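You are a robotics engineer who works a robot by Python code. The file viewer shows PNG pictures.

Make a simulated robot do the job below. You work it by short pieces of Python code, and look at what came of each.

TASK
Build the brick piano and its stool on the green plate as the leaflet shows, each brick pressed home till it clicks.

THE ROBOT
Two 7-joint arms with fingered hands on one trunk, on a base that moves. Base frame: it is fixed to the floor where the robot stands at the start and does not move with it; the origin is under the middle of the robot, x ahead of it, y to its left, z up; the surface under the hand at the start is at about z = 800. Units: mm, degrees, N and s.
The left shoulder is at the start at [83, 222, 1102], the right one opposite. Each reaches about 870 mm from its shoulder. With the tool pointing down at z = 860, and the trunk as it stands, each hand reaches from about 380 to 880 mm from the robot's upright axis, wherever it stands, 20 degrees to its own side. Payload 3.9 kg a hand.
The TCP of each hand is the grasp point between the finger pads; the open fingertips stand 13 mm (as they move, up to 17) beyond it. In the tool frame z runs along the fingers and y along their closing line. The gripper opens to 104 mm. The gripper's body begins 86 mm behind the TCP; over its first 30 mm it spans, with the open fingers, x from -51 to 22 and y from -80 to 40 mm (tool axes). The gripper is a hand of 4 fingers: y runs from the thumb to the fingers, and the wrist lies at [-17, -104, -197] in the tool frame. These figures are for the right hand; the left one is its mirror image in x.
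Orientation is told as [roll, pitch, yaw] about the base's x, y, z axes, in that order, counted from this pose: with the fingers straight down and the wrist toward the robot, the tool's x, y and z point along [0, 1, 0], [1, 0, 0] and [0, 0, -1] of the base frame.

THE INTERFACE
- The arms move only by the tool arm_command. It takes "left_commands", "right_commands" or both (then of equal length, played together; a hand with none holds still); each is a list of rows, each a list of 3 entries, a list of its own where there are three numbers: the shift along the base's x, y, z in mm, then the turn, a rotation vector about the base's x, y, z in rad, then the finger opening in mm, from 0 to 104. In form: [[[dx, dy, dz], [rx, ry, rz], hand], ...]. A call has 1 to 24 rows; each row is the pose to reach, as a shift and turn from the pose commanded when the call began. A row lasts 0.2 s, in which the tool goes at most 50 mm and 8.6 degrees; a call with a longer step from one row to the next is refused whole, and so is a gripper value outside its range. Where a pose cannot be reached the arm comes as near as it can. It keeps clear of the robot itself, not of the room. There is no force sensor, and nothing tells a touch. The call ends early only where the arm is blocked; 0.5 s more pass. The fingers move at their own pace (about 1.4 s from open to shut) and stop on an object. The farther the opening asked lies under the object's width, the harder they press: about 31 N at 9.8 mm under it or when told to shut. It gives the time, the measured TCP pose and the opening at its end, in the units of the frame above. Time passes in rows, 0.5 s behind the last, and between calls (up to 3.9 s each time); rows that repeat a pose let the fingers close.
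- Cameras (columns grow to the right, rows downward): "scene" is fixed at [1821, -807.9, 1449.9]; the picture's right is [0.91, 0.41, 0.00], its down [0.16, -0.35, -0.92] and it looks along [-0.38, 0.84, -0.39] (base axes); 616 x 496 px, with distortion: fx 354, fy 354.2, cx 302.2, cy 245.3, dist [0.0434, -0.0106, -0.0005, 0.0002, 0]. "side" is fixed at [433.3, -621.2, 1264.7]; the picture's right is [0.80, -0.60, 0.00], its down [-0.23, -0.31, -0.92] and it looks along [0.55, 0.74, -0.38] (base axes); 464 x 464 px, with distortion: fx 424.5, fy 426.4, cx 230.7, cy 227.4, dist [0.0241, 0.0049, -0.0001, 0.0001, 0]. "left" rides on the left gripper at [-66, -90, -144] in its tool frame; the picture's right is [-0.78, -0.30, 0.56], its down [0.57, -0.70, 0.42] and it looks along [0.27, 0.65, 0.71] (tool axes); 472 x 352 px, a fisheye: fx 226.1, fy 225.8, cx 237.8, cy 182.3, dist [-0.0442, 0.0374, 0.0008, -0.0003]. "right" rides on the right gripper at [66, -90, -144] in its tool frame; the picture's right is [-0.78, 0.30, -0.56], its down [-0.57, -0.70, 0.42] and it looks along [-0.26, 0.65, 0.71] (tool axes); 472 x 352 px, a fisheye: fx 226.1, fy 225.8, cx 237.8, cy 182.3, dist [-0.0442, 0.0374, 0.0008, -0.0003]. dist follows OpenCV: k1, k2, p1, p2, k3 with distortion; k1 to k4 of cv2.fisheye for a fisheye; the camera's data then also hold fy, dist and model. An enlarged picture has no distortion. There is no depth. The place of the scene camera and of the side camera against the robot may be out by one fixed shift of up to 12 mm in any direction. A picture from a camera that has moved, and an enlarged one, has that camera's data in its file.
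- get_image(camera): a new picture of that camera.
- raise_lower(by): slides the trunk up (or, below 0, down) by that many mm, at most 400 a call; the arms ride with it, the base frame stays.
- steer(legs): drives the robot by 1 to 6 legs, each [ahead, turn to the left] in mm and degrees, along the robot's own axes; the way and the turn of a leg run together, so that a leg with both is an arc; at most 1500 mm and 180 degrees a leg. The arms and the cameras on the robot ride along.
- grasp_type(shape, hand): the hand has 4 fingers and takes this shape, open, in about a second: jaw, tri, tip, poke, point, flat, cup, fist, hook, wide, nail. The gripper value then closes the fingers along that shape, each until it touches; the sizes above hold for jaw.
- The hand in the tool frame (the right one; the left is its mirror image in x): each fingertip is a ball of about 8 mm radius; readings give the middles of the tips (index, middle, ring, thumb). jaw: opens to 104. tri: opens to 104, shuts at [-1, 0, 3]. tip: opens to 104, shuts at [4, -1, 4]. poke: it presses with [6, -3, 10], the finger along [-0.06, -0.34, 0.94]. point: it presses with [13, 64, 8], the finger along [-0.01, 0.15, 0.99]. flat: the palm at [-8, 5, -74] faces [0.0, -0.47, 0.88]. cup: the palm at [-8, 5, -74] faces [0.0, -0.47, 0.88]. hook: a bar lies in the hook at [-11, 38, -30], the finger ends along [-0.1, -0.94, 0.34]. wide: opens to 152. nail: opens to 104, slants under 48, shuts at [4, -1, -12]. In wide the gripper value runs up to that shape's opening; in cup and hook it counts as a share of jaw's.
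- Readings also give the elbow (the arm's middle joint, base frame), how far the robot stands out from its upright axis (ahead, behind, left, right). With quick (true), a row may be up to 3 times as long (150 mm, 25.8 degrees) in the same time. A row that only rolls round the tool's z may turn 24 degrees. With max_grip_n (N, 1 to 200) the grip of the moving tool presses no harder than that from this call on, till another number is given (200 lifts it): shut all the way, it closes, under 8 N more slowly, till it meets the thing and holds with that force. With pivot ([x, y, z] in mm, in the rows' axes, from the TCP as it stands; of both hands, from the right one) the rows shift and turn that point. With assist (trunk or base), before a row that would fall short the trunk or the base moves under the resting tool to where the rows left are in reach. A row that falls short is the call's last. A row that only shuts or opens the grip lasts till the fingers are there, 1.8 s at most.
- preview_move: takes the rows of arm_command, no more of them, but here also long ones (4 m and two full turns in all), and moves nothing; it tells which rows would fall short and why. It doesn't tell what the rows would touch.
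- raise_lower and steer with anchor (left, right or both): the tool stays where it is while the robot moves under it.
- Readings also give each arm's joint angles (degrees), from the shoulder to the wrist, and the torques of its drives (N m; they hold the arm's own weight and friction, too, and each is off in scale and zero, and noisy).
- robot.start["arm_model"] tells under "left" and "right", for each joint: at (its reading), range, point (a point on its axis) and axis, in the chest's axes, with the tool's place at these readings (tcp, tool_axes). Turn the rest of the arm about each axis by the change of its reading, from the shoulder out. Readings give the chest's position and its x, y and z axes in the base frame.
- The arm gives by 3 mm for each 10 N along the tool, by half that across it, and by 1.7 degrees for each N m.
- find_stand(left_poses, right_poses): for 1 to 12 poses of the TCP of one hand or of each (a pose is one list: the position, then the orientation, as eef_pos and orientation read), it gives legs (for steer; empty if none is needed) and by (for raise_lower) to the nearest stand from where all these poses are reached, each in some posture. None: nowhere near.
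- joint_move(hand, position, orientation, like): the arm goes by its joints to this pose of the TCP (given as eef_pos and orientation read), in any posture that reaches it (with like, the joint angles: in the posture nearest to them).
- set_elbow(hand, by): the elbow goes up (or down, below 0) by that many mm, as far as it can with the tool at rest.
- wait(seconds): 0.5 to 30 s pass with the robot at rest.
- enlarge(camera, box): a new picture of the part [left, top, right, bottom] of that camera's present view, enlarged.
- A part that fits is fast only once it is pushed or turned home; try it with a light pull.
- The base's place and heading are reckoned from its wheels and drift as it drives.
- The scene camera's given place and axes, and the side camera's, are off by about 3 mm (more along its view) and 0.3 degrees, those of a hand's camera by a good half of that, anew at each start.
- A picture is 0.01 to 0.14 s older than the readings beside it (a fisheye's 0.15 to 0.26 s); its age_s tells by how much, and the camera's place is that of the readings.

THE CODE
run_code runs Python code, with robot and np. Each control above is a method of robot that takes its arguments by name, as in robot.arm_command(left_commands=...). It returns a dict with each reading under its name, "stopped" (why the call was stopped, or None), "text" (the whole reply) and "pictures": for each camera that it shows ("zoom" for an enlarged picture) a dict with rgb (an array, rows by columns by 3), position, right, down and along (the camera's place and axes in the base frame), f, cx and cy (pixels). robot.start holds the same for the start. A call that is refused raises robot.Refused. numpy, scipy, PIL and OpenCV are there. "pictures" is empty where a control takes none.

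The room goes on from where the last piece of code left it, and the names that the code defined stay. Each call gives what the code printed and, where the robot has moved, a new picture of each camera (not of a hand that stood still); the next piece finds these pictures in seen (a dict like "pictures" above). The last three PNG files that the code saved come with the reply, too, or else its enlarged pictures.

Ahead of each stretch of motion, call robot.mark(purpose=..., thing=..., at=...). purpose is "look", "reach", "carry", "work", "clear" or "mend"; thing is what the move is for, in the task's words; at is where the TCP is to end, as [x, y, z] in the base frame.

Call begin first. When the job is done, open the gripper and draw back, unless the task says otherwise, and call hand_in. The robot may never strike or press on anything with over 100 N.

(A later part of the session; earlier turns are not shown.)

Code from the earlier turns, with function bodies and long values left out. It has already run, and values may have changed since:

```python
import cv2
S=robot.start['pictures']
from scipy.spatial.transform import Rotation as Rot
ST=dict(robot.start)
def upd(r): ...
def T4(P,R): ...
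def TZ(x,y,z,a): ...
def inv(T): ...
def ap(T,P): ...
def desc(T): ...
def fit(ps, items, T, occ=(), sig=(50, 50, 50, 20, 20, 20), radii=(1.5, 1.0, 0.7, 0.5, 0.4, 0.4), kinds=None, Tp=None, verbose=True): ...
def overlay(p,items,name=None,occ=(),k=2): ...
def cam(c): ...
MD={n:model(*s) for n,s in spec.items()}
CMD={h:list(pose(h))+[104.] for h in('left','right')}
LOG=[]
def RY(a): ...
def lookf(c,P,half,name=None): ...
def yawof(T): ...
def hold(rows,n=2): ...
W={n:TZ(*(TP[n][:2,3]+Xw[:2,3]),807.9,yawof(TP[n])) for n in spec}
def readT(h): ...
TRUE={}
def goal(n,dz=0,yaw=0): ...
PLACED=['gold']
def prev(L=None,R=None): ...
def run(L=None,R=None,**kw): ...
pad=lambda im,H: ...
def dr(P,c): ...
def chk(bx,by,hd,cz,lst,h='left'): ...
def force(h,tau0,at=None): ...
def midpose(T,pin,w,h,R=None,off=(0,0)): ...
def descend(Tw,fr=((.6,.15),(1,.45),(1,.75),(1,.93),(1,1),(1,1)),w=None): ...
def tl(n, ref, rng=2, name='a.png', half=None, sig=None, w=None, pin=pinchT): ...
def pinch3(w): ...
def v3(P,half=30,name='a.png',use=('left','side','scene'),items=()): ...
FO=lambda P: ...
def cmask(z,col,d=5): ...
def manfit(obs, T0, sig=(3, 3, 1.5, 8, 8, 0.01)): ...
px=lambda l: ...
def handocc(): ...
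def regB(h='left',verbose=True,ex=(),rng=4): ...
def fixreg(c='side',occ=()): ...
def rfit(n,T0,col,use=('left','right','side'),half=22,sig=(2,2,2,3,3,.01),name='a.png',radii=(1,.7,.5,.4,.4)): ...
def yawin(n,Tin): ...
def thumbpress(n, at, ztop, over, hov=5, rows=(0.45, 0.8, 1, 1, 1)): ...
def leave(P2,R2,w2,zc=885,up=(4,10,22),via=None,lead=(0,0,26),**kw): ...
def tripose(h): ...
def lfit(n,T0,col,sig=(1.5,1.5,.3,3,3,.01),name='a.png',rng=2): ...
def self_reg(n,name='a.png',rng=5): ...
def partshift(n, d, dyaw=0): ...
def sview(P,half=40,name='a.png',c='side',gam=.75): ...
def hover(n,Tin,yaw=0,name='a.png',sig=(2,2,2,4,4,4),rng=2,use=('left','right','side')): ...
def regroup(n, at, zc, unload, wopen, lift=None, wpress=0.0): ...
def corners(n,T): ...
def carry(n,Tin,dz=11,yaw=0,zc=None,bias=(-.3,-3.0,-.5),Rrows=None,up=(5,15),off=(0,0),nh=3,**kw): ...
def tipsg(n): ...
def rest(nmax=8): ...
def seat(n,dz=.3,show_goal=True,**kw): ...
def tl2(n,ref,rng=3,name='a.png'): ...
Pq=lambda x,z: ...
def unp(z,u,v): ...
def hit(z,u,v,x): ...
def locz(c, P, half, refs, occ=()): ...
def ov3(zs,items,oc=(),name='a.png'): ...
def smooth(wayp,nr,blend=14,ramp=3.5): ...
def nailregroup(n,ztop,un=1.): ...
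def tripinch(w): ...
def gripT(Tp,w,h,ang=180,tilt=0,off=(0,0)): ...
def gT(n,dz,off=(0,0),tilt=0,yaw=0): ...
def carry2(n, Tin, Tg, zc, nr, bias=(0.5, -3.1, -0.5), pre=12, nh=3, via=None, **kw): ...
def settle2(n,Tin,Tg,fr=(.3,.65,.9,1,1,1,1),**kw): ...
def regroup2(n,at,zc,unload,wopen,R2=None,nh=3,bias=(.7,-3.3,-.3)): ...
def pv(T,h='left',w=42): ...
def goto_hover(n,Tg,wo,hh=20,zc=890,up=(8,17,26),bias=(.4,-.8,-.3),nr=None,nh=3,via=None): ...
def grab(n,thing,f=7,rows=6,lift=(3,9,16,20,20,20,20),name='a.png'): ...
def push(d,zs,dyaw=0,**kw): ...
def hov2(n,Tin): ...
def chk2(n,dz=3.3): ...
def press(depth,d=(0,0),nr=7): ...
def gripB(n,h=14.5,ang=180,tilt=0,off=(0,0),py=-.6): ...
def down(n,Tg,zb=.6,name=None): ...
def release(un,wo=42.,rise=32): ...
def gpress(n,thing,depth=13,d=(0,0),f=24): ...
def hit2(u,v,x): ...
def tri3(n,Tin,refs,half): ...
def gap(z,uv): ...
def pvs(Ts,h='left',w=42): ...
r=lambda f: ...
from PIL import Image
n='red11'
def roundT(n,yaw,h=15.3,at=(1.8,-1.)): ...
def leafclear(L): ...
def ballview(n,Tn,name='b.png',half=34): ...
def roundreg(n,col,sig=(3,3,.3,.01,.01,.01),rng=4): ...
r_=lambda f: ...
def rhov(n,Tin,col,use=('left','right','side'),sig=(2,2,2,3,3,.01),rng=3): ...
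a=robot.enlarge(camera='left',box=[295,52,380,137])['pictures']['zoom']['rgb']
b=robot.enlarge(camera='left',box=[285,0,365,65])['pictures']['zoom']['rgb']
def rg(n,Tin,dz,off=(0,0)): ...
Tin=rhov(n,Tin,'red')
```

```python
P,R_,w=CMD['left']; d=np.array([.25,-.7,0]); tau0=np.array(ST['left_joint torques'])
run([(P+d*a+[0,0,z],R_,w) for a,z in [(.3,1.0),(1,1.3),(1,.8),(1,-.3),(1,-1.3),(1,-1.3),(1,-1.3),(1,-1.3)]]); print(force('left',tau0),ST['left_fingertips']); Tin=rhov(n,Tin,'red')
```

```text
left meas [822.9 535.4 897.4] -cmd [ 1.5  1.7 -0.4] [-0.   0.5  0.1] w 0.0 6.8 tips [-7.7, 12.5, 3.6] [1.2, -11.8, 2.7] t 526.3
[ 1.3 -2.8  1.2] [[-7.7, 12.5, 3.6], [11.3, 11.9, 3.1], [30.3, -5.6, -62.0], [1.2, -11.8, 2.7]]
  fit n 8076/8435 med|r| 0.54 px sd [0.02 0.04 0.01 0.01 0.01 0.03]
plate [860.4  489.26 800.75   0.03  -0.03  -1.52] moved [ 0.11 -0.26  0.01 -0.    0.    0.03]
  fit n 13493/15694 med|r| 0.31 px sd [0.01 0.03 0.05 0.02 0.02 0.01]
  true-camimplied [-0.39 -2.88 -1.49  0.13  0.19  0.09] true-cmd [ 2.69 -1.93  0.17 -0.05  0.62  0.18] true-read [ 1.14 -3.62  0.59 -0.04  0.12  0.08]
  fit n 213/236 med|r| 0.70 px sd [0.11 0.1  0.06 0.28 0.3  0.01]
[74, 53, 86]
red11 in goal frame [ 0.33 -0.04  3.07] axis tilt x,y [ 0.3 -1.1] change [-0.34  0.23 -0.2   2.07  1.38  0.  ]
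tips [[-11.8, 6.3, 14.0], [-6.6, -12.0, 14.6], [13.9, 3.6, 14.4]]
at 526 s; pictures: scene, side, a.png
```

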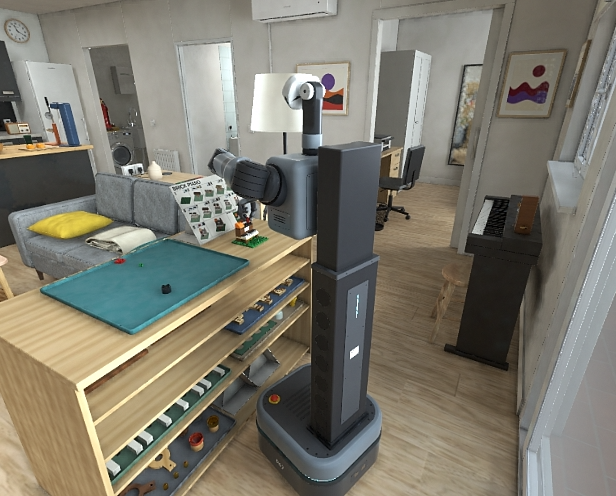

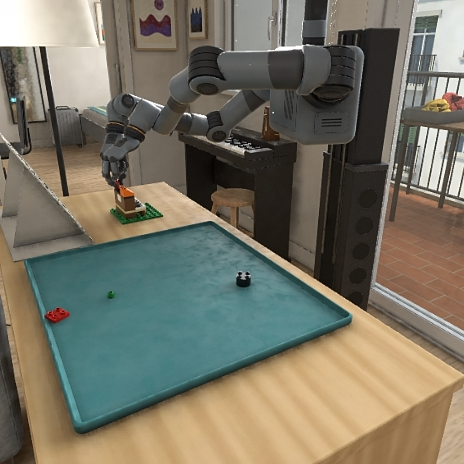

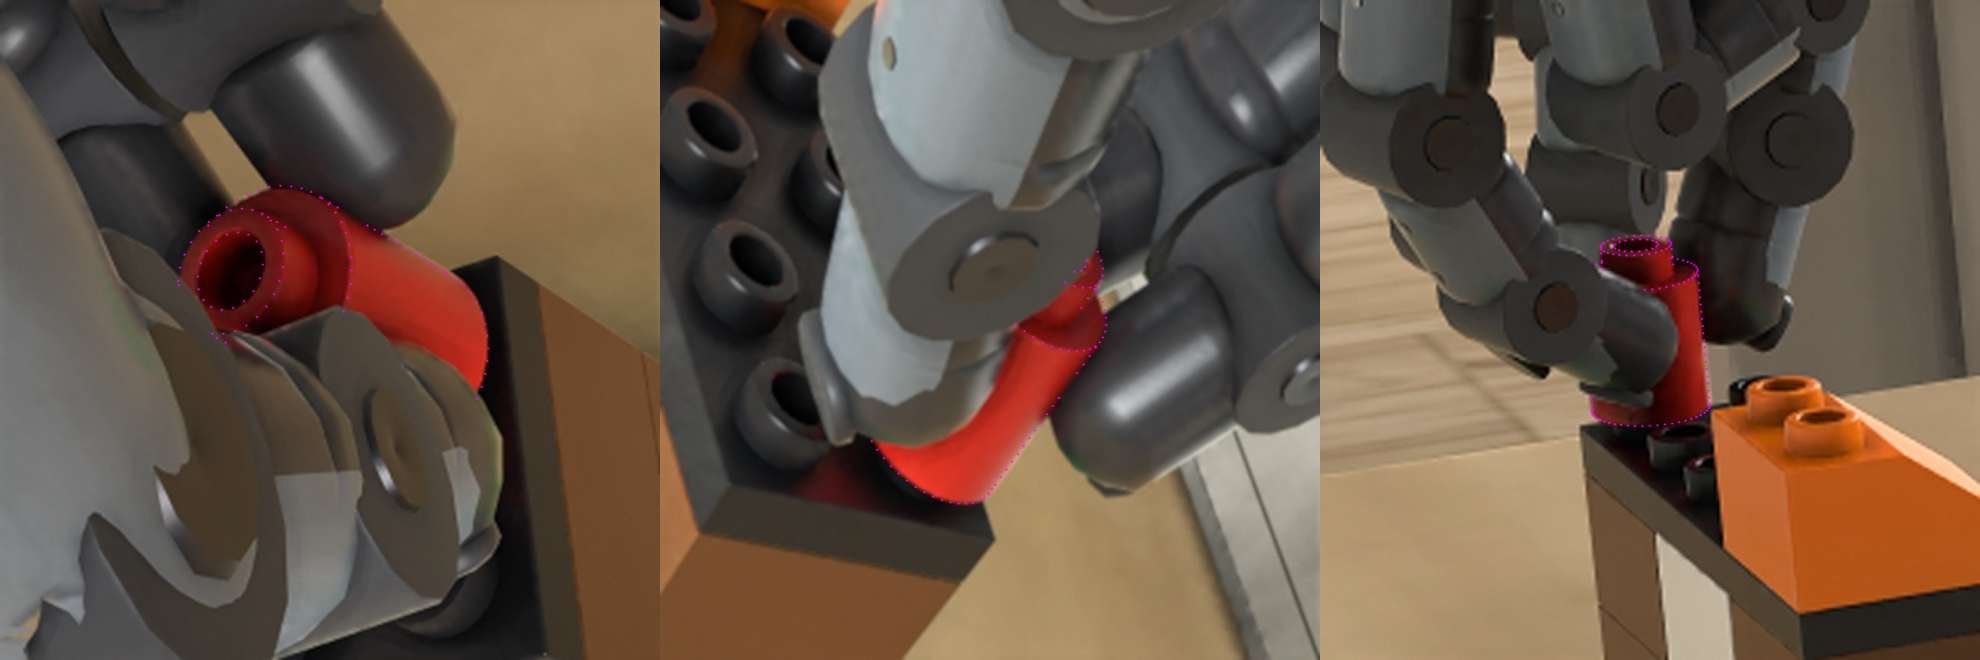

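```python
P,R_,w=CMD['left']; tau0=np.array(LOG[-3][-1]['left_joint torques'])
run([(P+np.array([-.3,.25,0])*min(1,z*4)+[0,0,-6.5*z],R_,0.) for z in (0,.05,.25,.55,.85,1,1,1,1)],max_grip_n=11); print(force('left',tau0),ST['left_fingertips']); Tin=rhov(n,Tin,'red')
```

```text
left meas [823.5 535.2 893.8] -cmd [2.4 1.2 2.5] [ 0.   0.7 -0. ] w 0.0 8.3 tips [-8.0, 11.5, 2.7] [1.2, -11.8, 2.7] t 528.2
[-1.3  3.8  5. ] [[-8.0, 11.5, 2.7], [11.0, 11.1, 2.7], [29.3, -4.6, -63.3], [1.2, -11.8, 2.7]]
  fit n 8039/8414 med|r| 0.53 px sd [0.02 0.04 0.01 0.01 0.01 0.03]
plate [860.38 489.22 800.76   0.03  -0.03  -1.52] moved [-0.02 -0.03  0.01 -0.    0.   -0.  ]
  fit n 13219/15328 med|r| 0.32 px sd [0.01 0.03 0.05 0.02 0.02 0.01]
  true-camimplied [ 0.3  -3.92 -1.57  0.06  0.13  0.08] true-cmd [ 2.56 -1.97  2.55  0.04  0.78  0.12] true-read [ 0.12 -3.21  0.06 -0.01  0.06  0.13]
  fit n 203/223 med|r| 0.71 px sd [0.11 0.1  0.06 0.27 0.32 0.01]
[72, 50, 81]
red11 in goal frame [ 0.   -0.07  0.06] axis tilt x,y [ 0.3 -0.3] change [ 0.14 -0.3   1.11 -0.93 -0.1   0.  ]
tips [[-11.0, 6.9, 13.9], [-6.0, -11.4, 13.7], [13.8, 3.6, 13.3]]
at 528 s; pictures: scene, left, side, a.png
```

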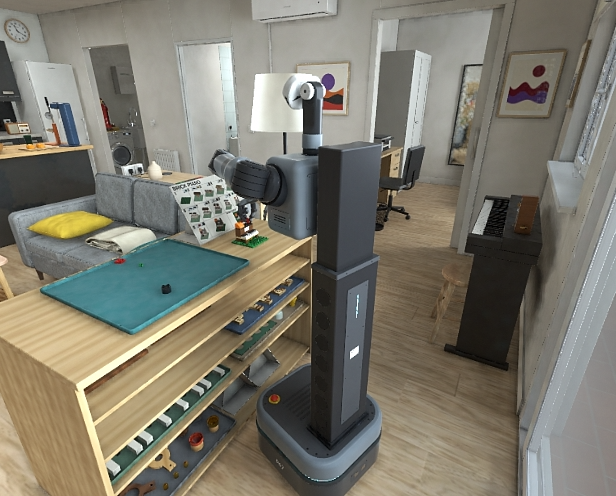

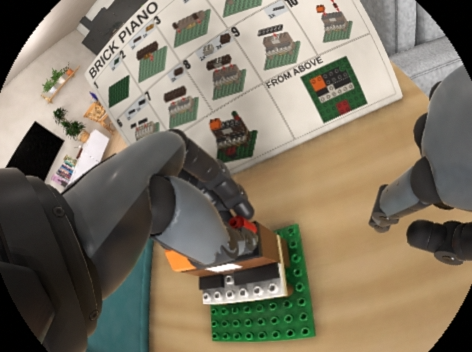

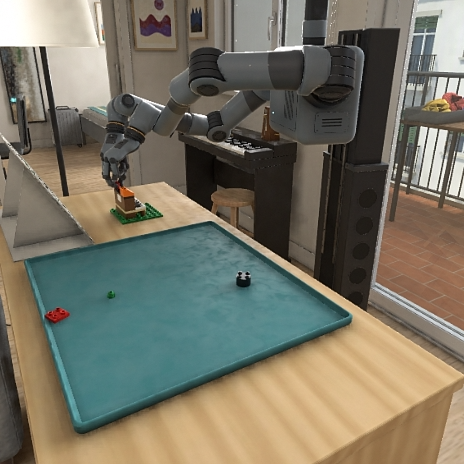

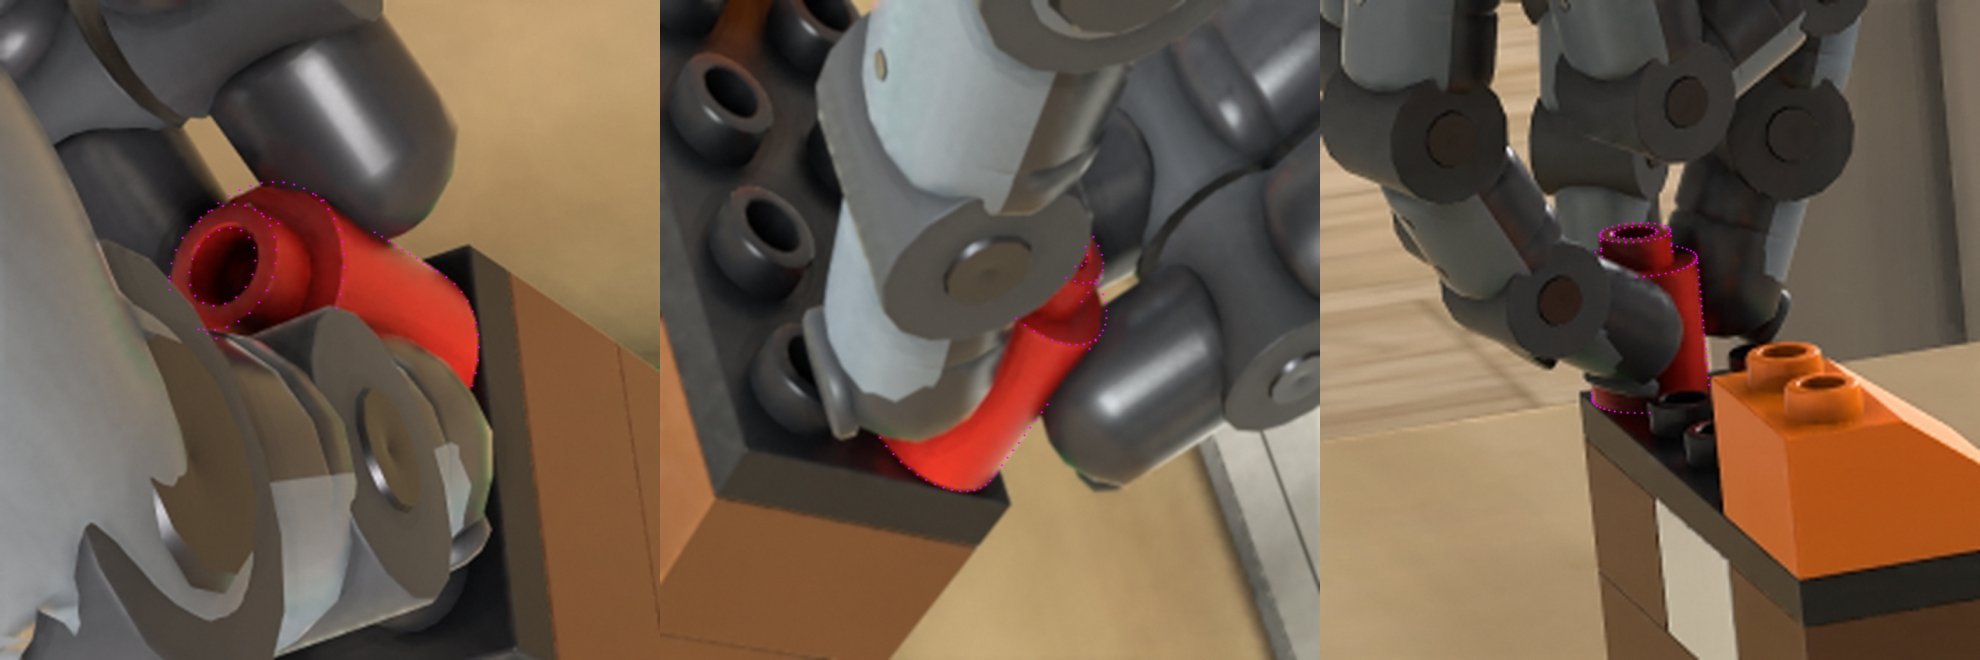

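```python
PLACED.append(n); W[n]=goal(n)
robot.mark(purpose='clear',thing='red round brick',at=[float(x) for x in CMD['left'][0]+[0,0,38]])
run(release(3.2,wo=34.,rise=35),max_grip_n=5)
upd(robot.grasp_type(shape='nail',hand='left')); CMD['left'][2]=104.; print(ST['left_fingertips'],ST['left_eef_pos'],CMD['left'][0])
for c in('side','scene'): S[c]=cam(c)
n='green'
zs=[lookf(c,W[n][:3,3]+[0,0,5]+FO(W[n][:3,3]),22) for c in('side','scene')]
zm=[cmask(z,'green',5) for z in zs]
T=fit(zm,MD[n],W[n],sig=(5,5,3,.01,.01,.01),radii=(3,2,1.5,1,.7,.5)); print(desc(T), FO(W[n][:3,3]),desc(W[n]))
Image.fromarray(np.hstack([cv2.resize(overlay(z,[(MD[n],T)]),(800,800)) for z in zs])).save('a.png')
```

```text
left meas [822.3 536.1 927.4] -cmd [ 1.2  2.1 -2.1] [-0.   0.5  0.1] w 34.0 35.5 tips [-9.9, 25.5, 3.7] [-0.6, -25.9, 3.0] t 531.2
[[-12.5, 57.5, 3.3], [11.5, -3.9, -42.5], [29.9, -7.5, -54.1], [0.2, -59.0, 1.1]] [822.2, 536.3, 927.2] [821.05679068 533.96002494 929.51225283]
  fit n 100/158 med|r| 0.92 px sd [0.1  0.2  0.12 0.01 0.01 0.01]
[635.8   44.85 807.98  -0.    -0.    -0.  ] [ 1.60290289 -4.01451445  0.        ] [634.71  48.55 807.9    0.     0.     0.  ]
at 532 s; pictures: scene, left, side, a.png
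```

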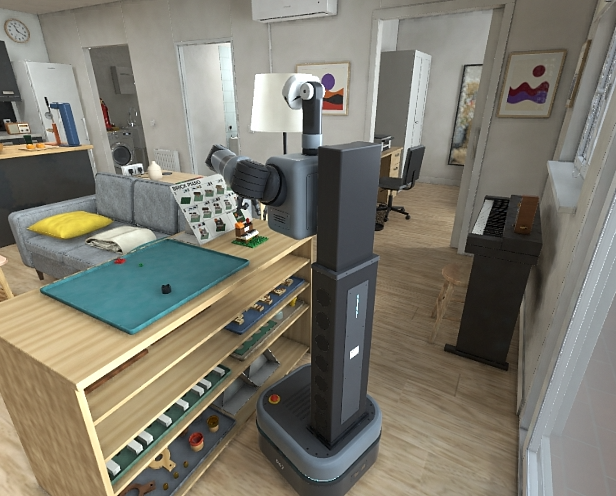

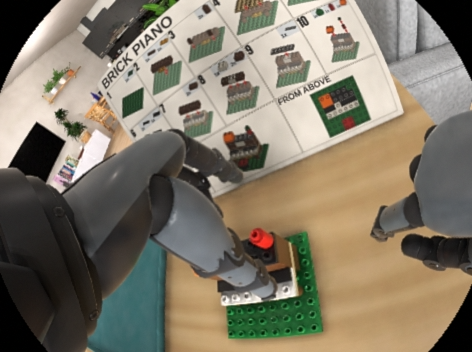

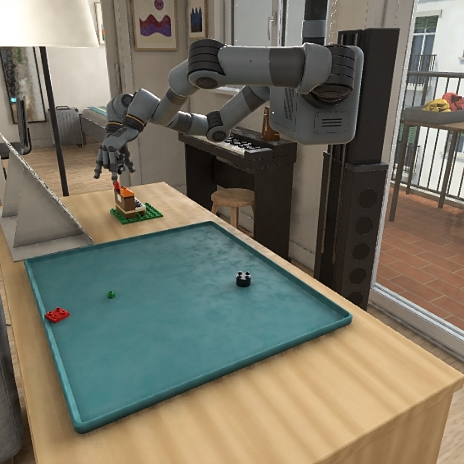

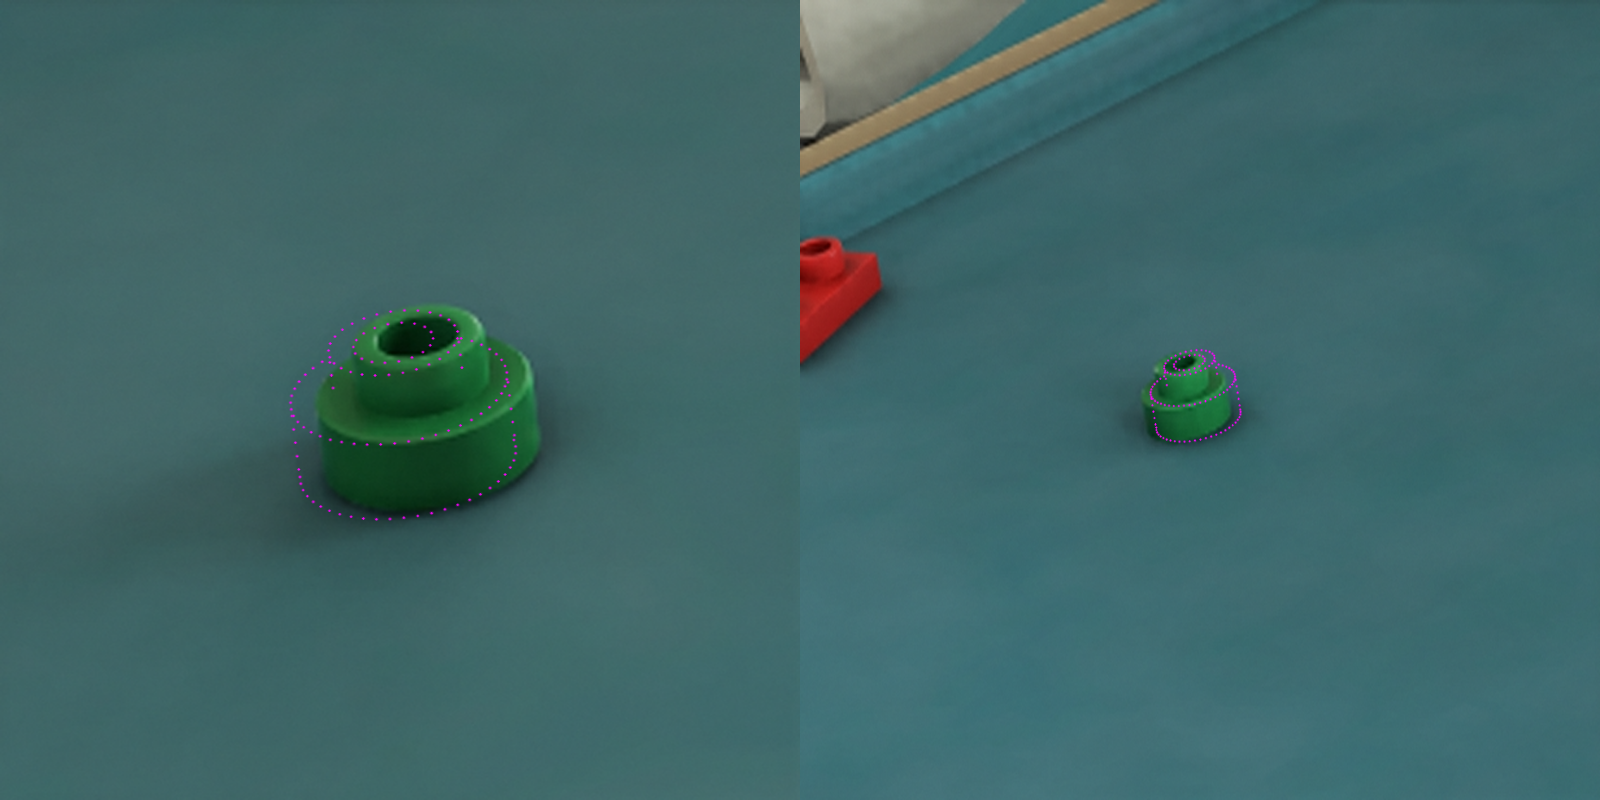

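```python
def nailT(n,yaw,h=7.8,at=(-4.3,-.8),tilt=0):
    R=RY(yaw)@Rot.from_euler('x',tilt,degrees=True).as_matrix(); return T4(W[n][:3,3]+[0,0,h]-R@np.array([at[0],at[1],-12.7]),R)
Tg=nailT(n,176)
P,R_,w=CMD['left']; P2=Tg[:3,3]+[0,0,19]-np.array([1.8,-1.5,-1.2])
L=smooth([(P,R_,w),(P+[-15,-90,4],RY(192),70.),(np.array([760,300,905.]),RY(186),36.),(P2+[14,35,22],Tg[:3,:3],24.),(P2,Tg[:3,:3],24.)],15,blend=20,ramp=2.2)
L=hold(L,3); print([np.round(l[0]).tolist() for l in L],leafclear(L))
assert prev(L)
robot.mark(purpose='reach',thing='green round plate',at=[float(x) for x in Tg[:3,3]])
run(L); print(ST['left_fingertips'])
for c in('side','scene'): S[c]=cam(c)
TRUE['left']=readT('left')
zs=v3(W[n][:3,3]+[0,0,14],34,name='b.png',items=[(MD[n],W[n])])
```

```text
[[819.0, 521.0, 930.0], [814.0, 489.0, 932.0], [806.0, 448.0, 932.0], [795.0, 409.0, 927.0], [782.0, 369.0, 919.0], [770.0, 330.0, 911.0], [756.0, 292.0, 903.0], [737.0, 256.0, 893.0], [718.0, 220.0, 883.0], [700.0, 184.0, 873.0], [681.0, 148.0, 864.0], [662.0, 112.0, 854.0], [644.0, 76.0, 841.0], [635.0, 53.0, 828.0], [632.0, 46.0, 823.0], [632.0, 46.0, 823.0], [632.0, 46.0, 823.0], [632.0, 46.0, 823.0]] [109, 104, 98, 86, 71, 57, 47, 60, 90, 126, 158, 193, 228, 240, 243, 243, 243, 243]
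every row is in reach
left meas [631.5  46.9 821.3] -cmd [-0.3  1.1 -1.9] [-0.1  0.3 -0.2] w 24.0 24.0 tips [-9.1, 18.9, -10.5] [-0.1, -21.2, -13.5] t 535.9
[[-9.1, 18.9, -10.5], [11.2, -4.9, -45.1], [29.9, -7.5, -54.1], [-0.1, -21.2, -13.5]]
at 536 s; pictures: scene, left, side, b.png
```

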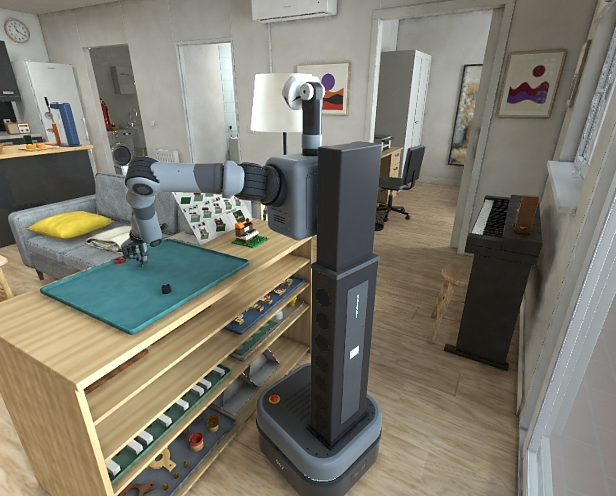

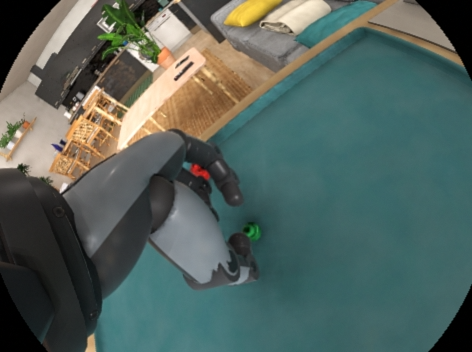

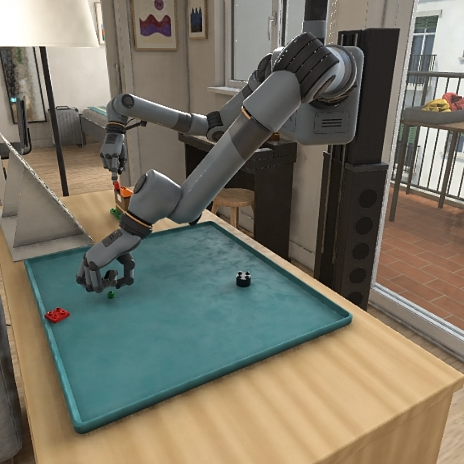

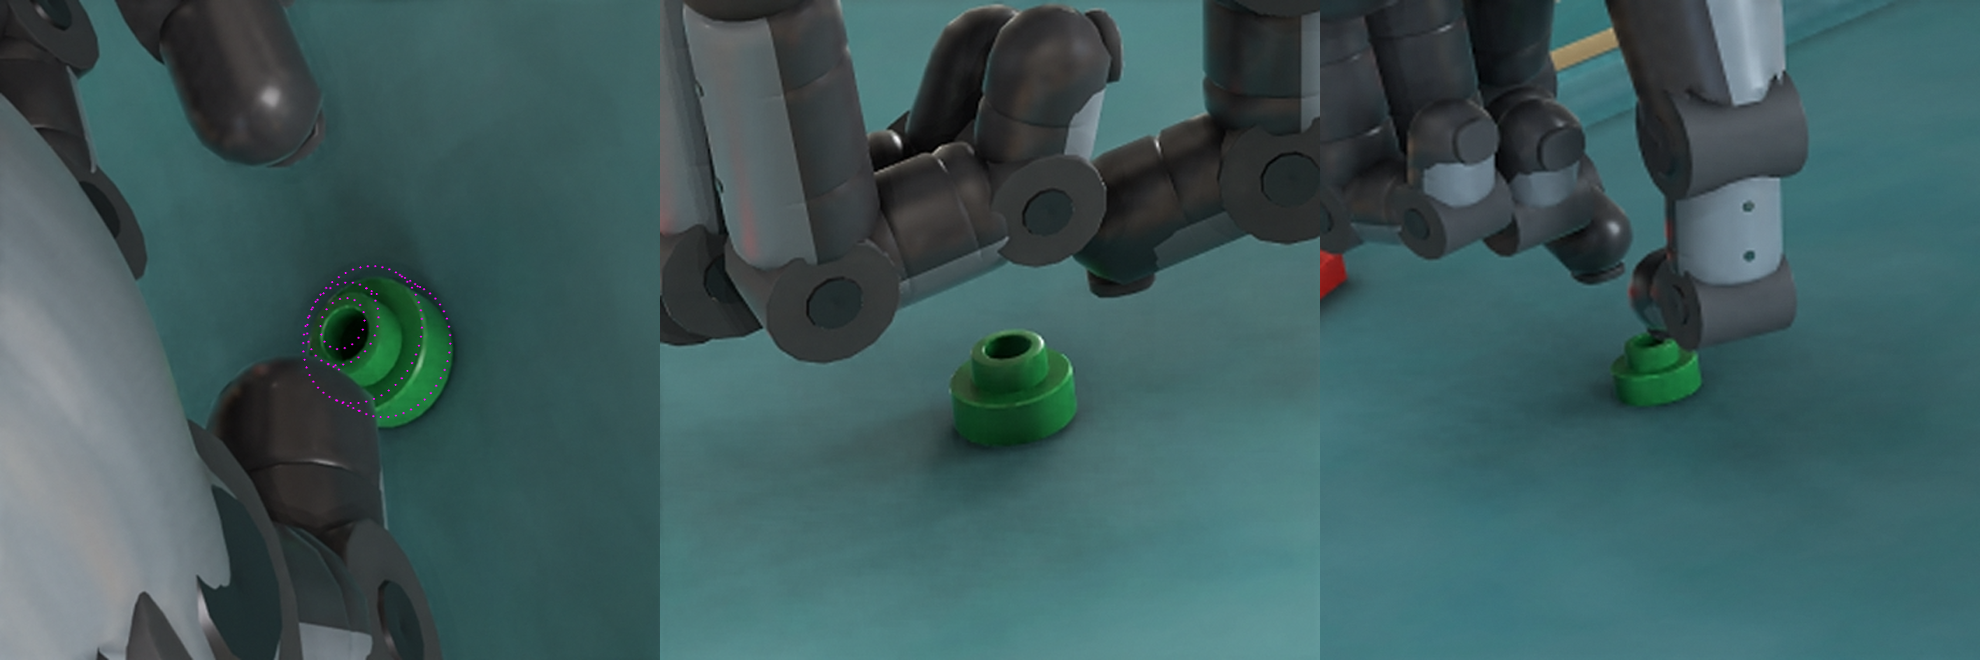

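```python
roundreg(n,'green'); ballview(n,W[n],half=30)
```

```text
fit n 84/91 med|r| 1.02 px sd [0.17 0.11 0.28 0.01 0.01 0.01]
[635.83  48.23 807.79  -0.     0.     0.  ] in tool [-3.1 -3.5 12.9]
true-cmd [-0.7 -0.1 -2.4] true-read [-0.4 -1.2 -0.5] tips [[-21.8, 7.6, 23.5], [0.7, -14.3, 58.0], [17.6, -4.3, 26.3]]
side offset [ 3.  -3.5 -0. ]
scene offset [-0.7 -4.5 -0. ]
at 536 s; pictures: a.png, b.png
```

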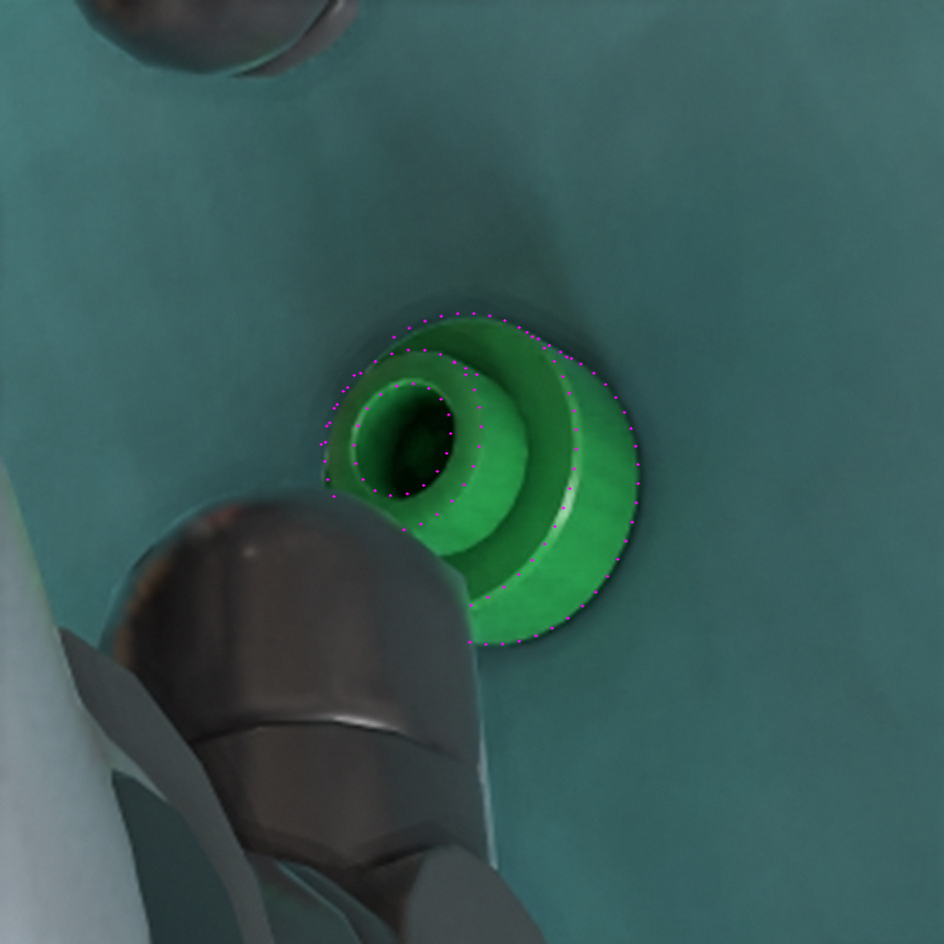

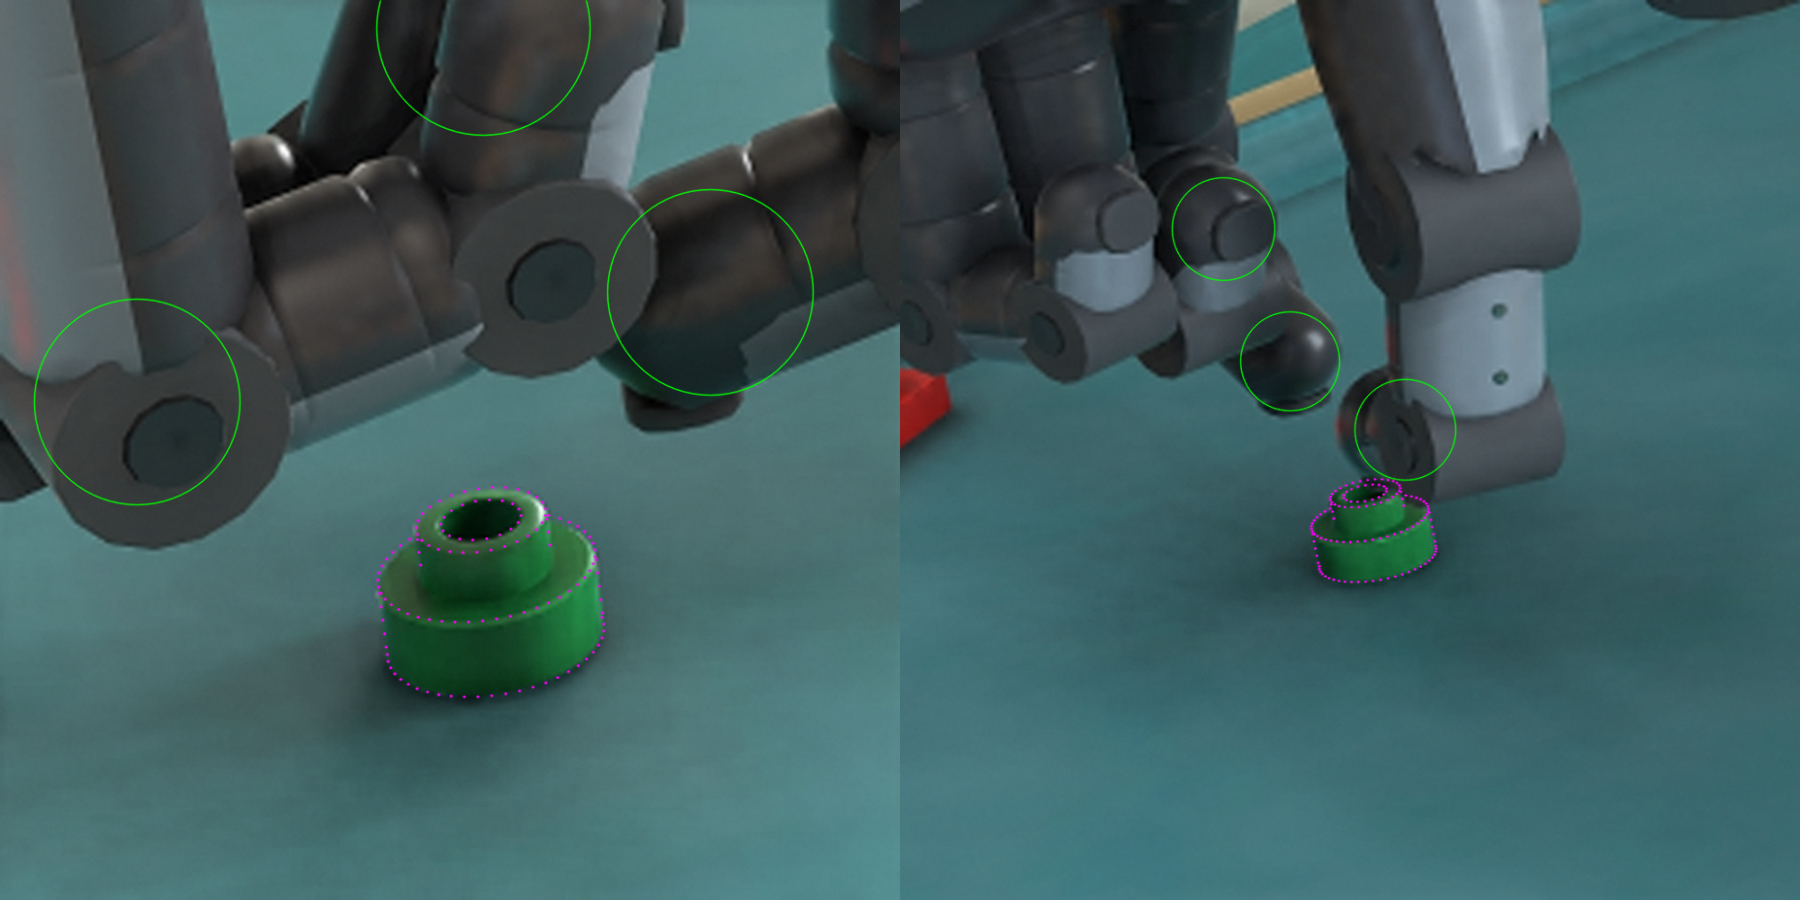

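```python
b=TRUE['left']@inv(readT('left')); tau0=np.array(ST['left_joint torques'])
L=descend(Tg,fr=((.7,.15),(1,.5),(1,.82),(1,.97),(1,1),(1,1),(1,1)))
assert prev(L); run(L); print(force('left',tau0))
for c in('side','scene'): S[c]=cam(c)
TRUE['left']=b@readT('left'); roundreg(n,'green',rng=3); ballview(n,W[n],half=30)
```

```text
step [  2.5  -1.4 -17.8]
every row is in reach
left meas [637.1  45.5 805.1] -cmd [ 2.8  1.1 -0.3] [0.  0.1 0.1] w 24.0 24.0 tips [-8.8, 18.9, -12.5] [-0.1, -21.2, -13.5] t 537.4
[-4.3  1.  -3.2]
  fit n 108/108 med|r| 0.84 px sd [0.18 0.11 0.26 0.01 0.01 0.01]
[635.89  47.79 807.84   0.    -0.     0.  ] in tool [-3.4  1.  -3.2]
true-cmd [ 1.2  0.7 -0.7] true-read [-1.6 -0.4 -0.4] tips [[-17.5, 6.5, 9.2], [4.8, -15.0, 41.9], [21.9, -4.8, 10.4]]
side offset [ 3. -3.  0.]
scene offset [-0.5 -4.5 -0. ]
at 537 s; pictures: scene, left, side, a.png, b.png
```

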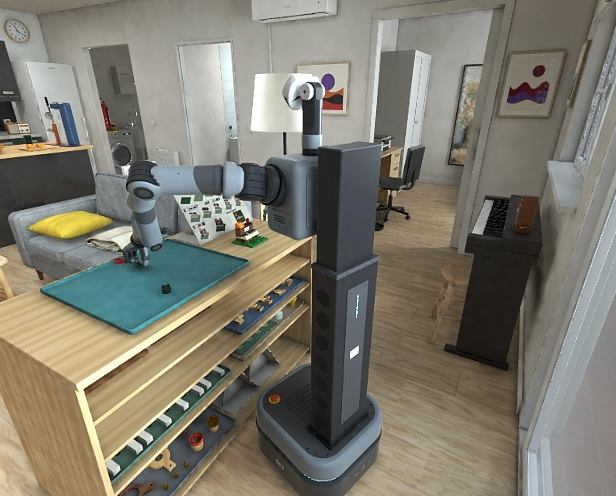

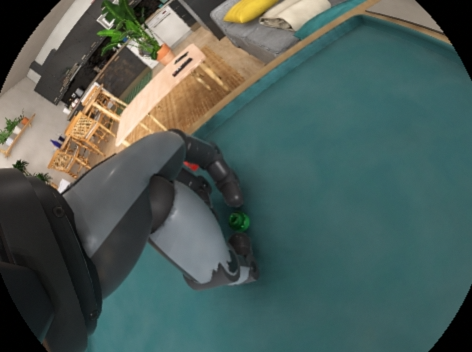

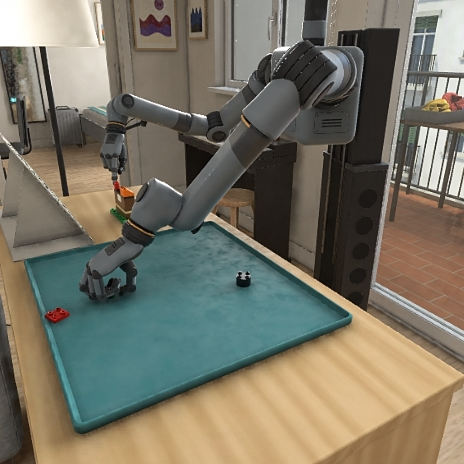

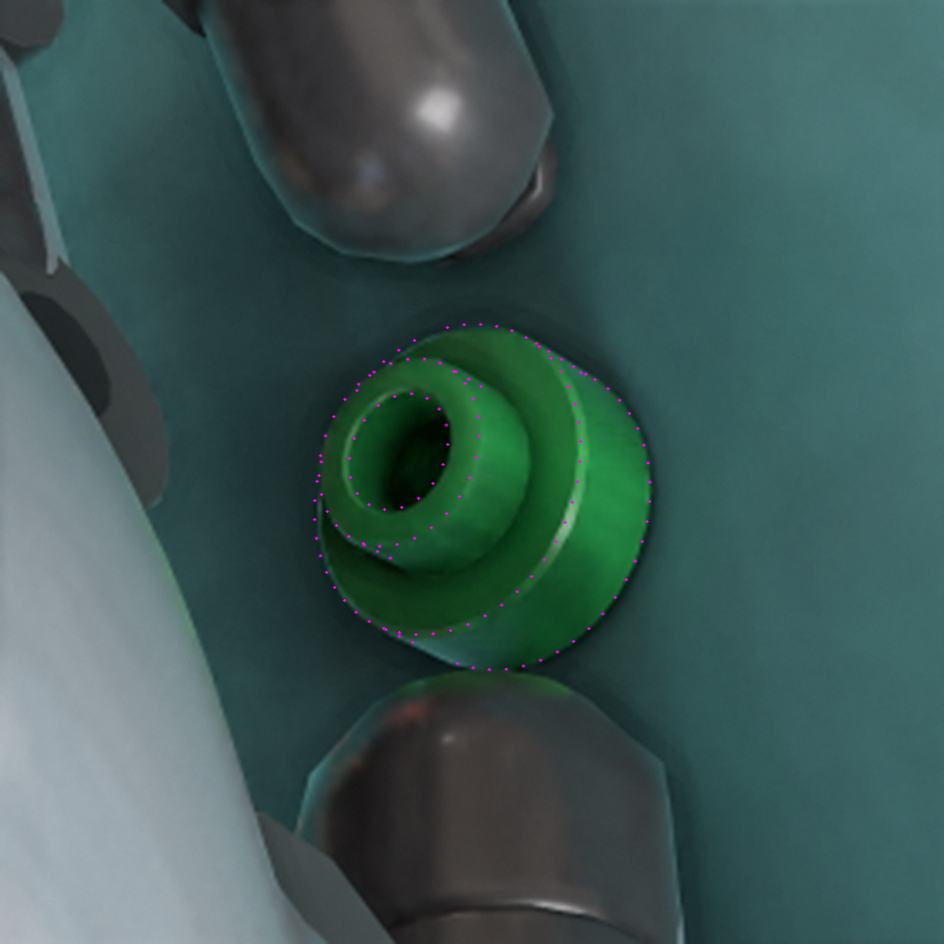

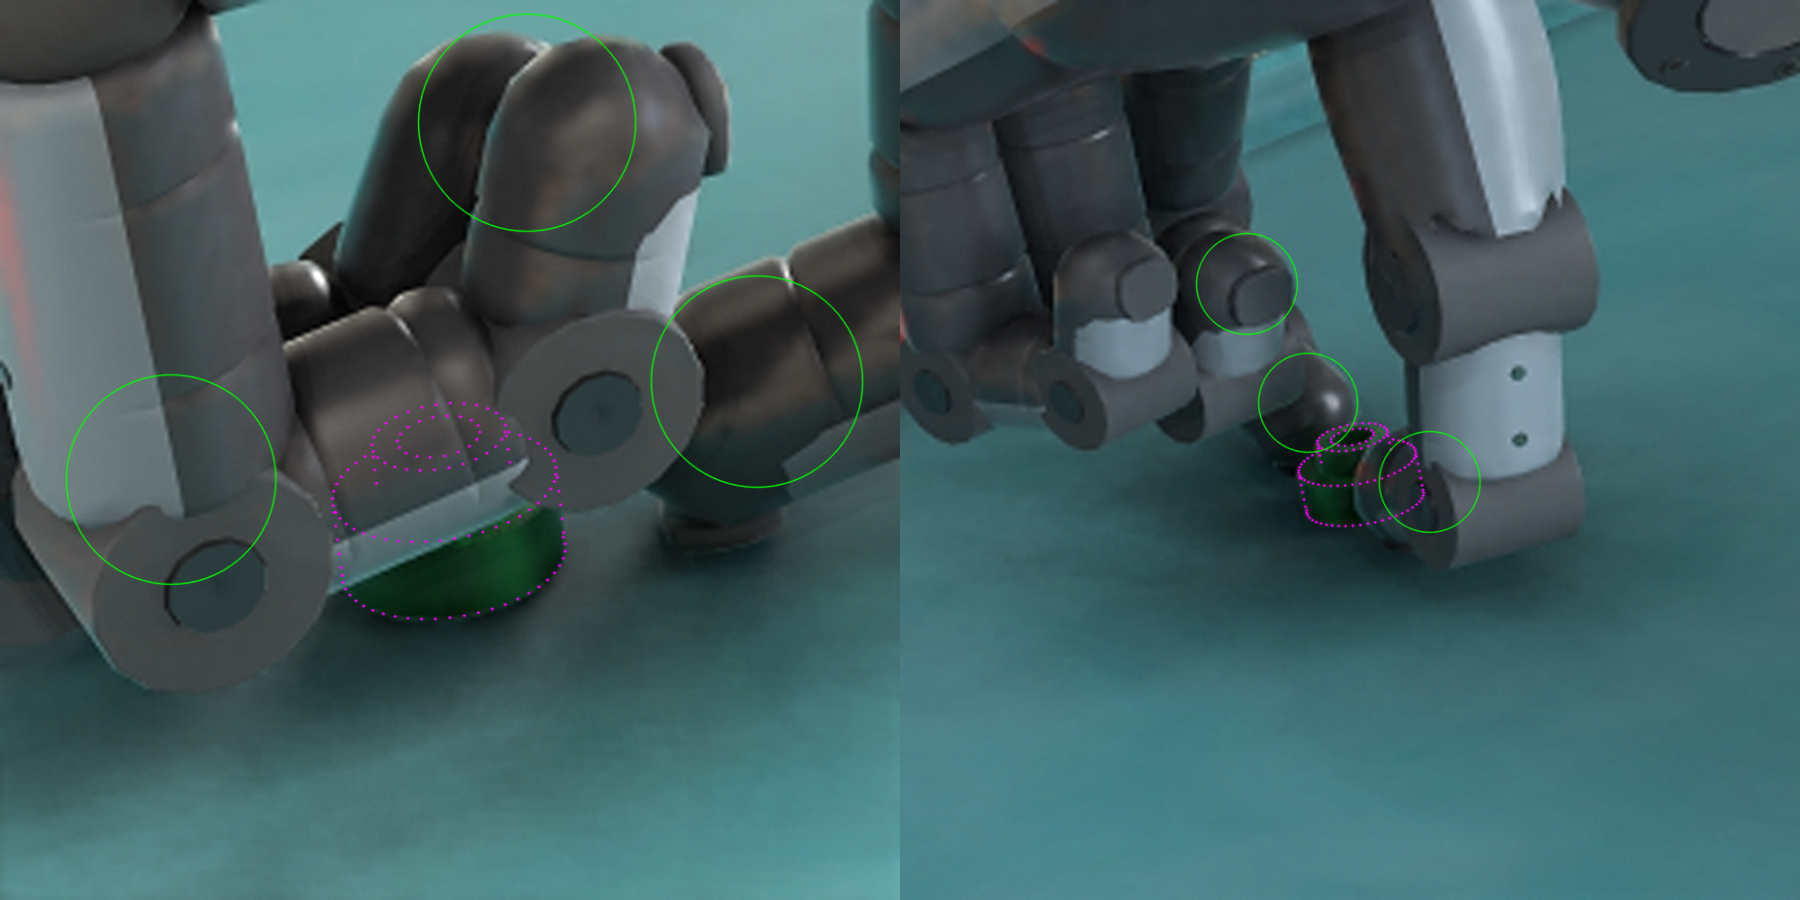

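```python
P,R_,w=CMD['left']; b=TZ(-.9,-.6,-1.3,0)@TRUE['left']@inv(readT('left')); P=P+[-.6,-.3,-.8]
run([(P,R_,w)]+[(P,R_,0.)]*7,max_grip_n=4); print(ST['left_fingertips'])
TRUE['left']=b@readT('left'); T=lfit(n,W[n],'green',sig=(2,2,.3,3,3,.01),rng=3)
for c in('side','scene'): S[c]=cam(c)
print('tips',(ap(TRUE['left'],np.array(ST['left_fingertips'])[[0,3]])-T[:3,3]).round(1).tolist())
zs=v3(W[n][:3,3]+[0,0,6],22,name='b.png',items=[(MD[n],T)])
```

```text
left meas [637.2  45.  803.8] -cmd [ 3.5  0.9 -0.8] [0.  0.1 0.1] w 0.0 10.1 tips [-8.0, 9.7, -12.0] [0.3, -15.8, -12.9] t 539.7
[[-8.0, 9.7, -12.0], [10.2, -3.3, -53.6], [30.3, -6.2, -61.6], [0.3, -15.8, -12.9]]
  fit n 76/78 med|r| 0.73 px sd [0.23 0.13 0.28 0.62 0.82 0.01]
[637.69  48.82 807.78   0.93  -0.1   -0.  ] in tool [-5.  -2.7 -5.7]
tips [[-12.2, 3.7, 6.3], [12.7, -6.2, 7.3]]
at 540 s; pictures: scene, left, side, a.png, b.png
```

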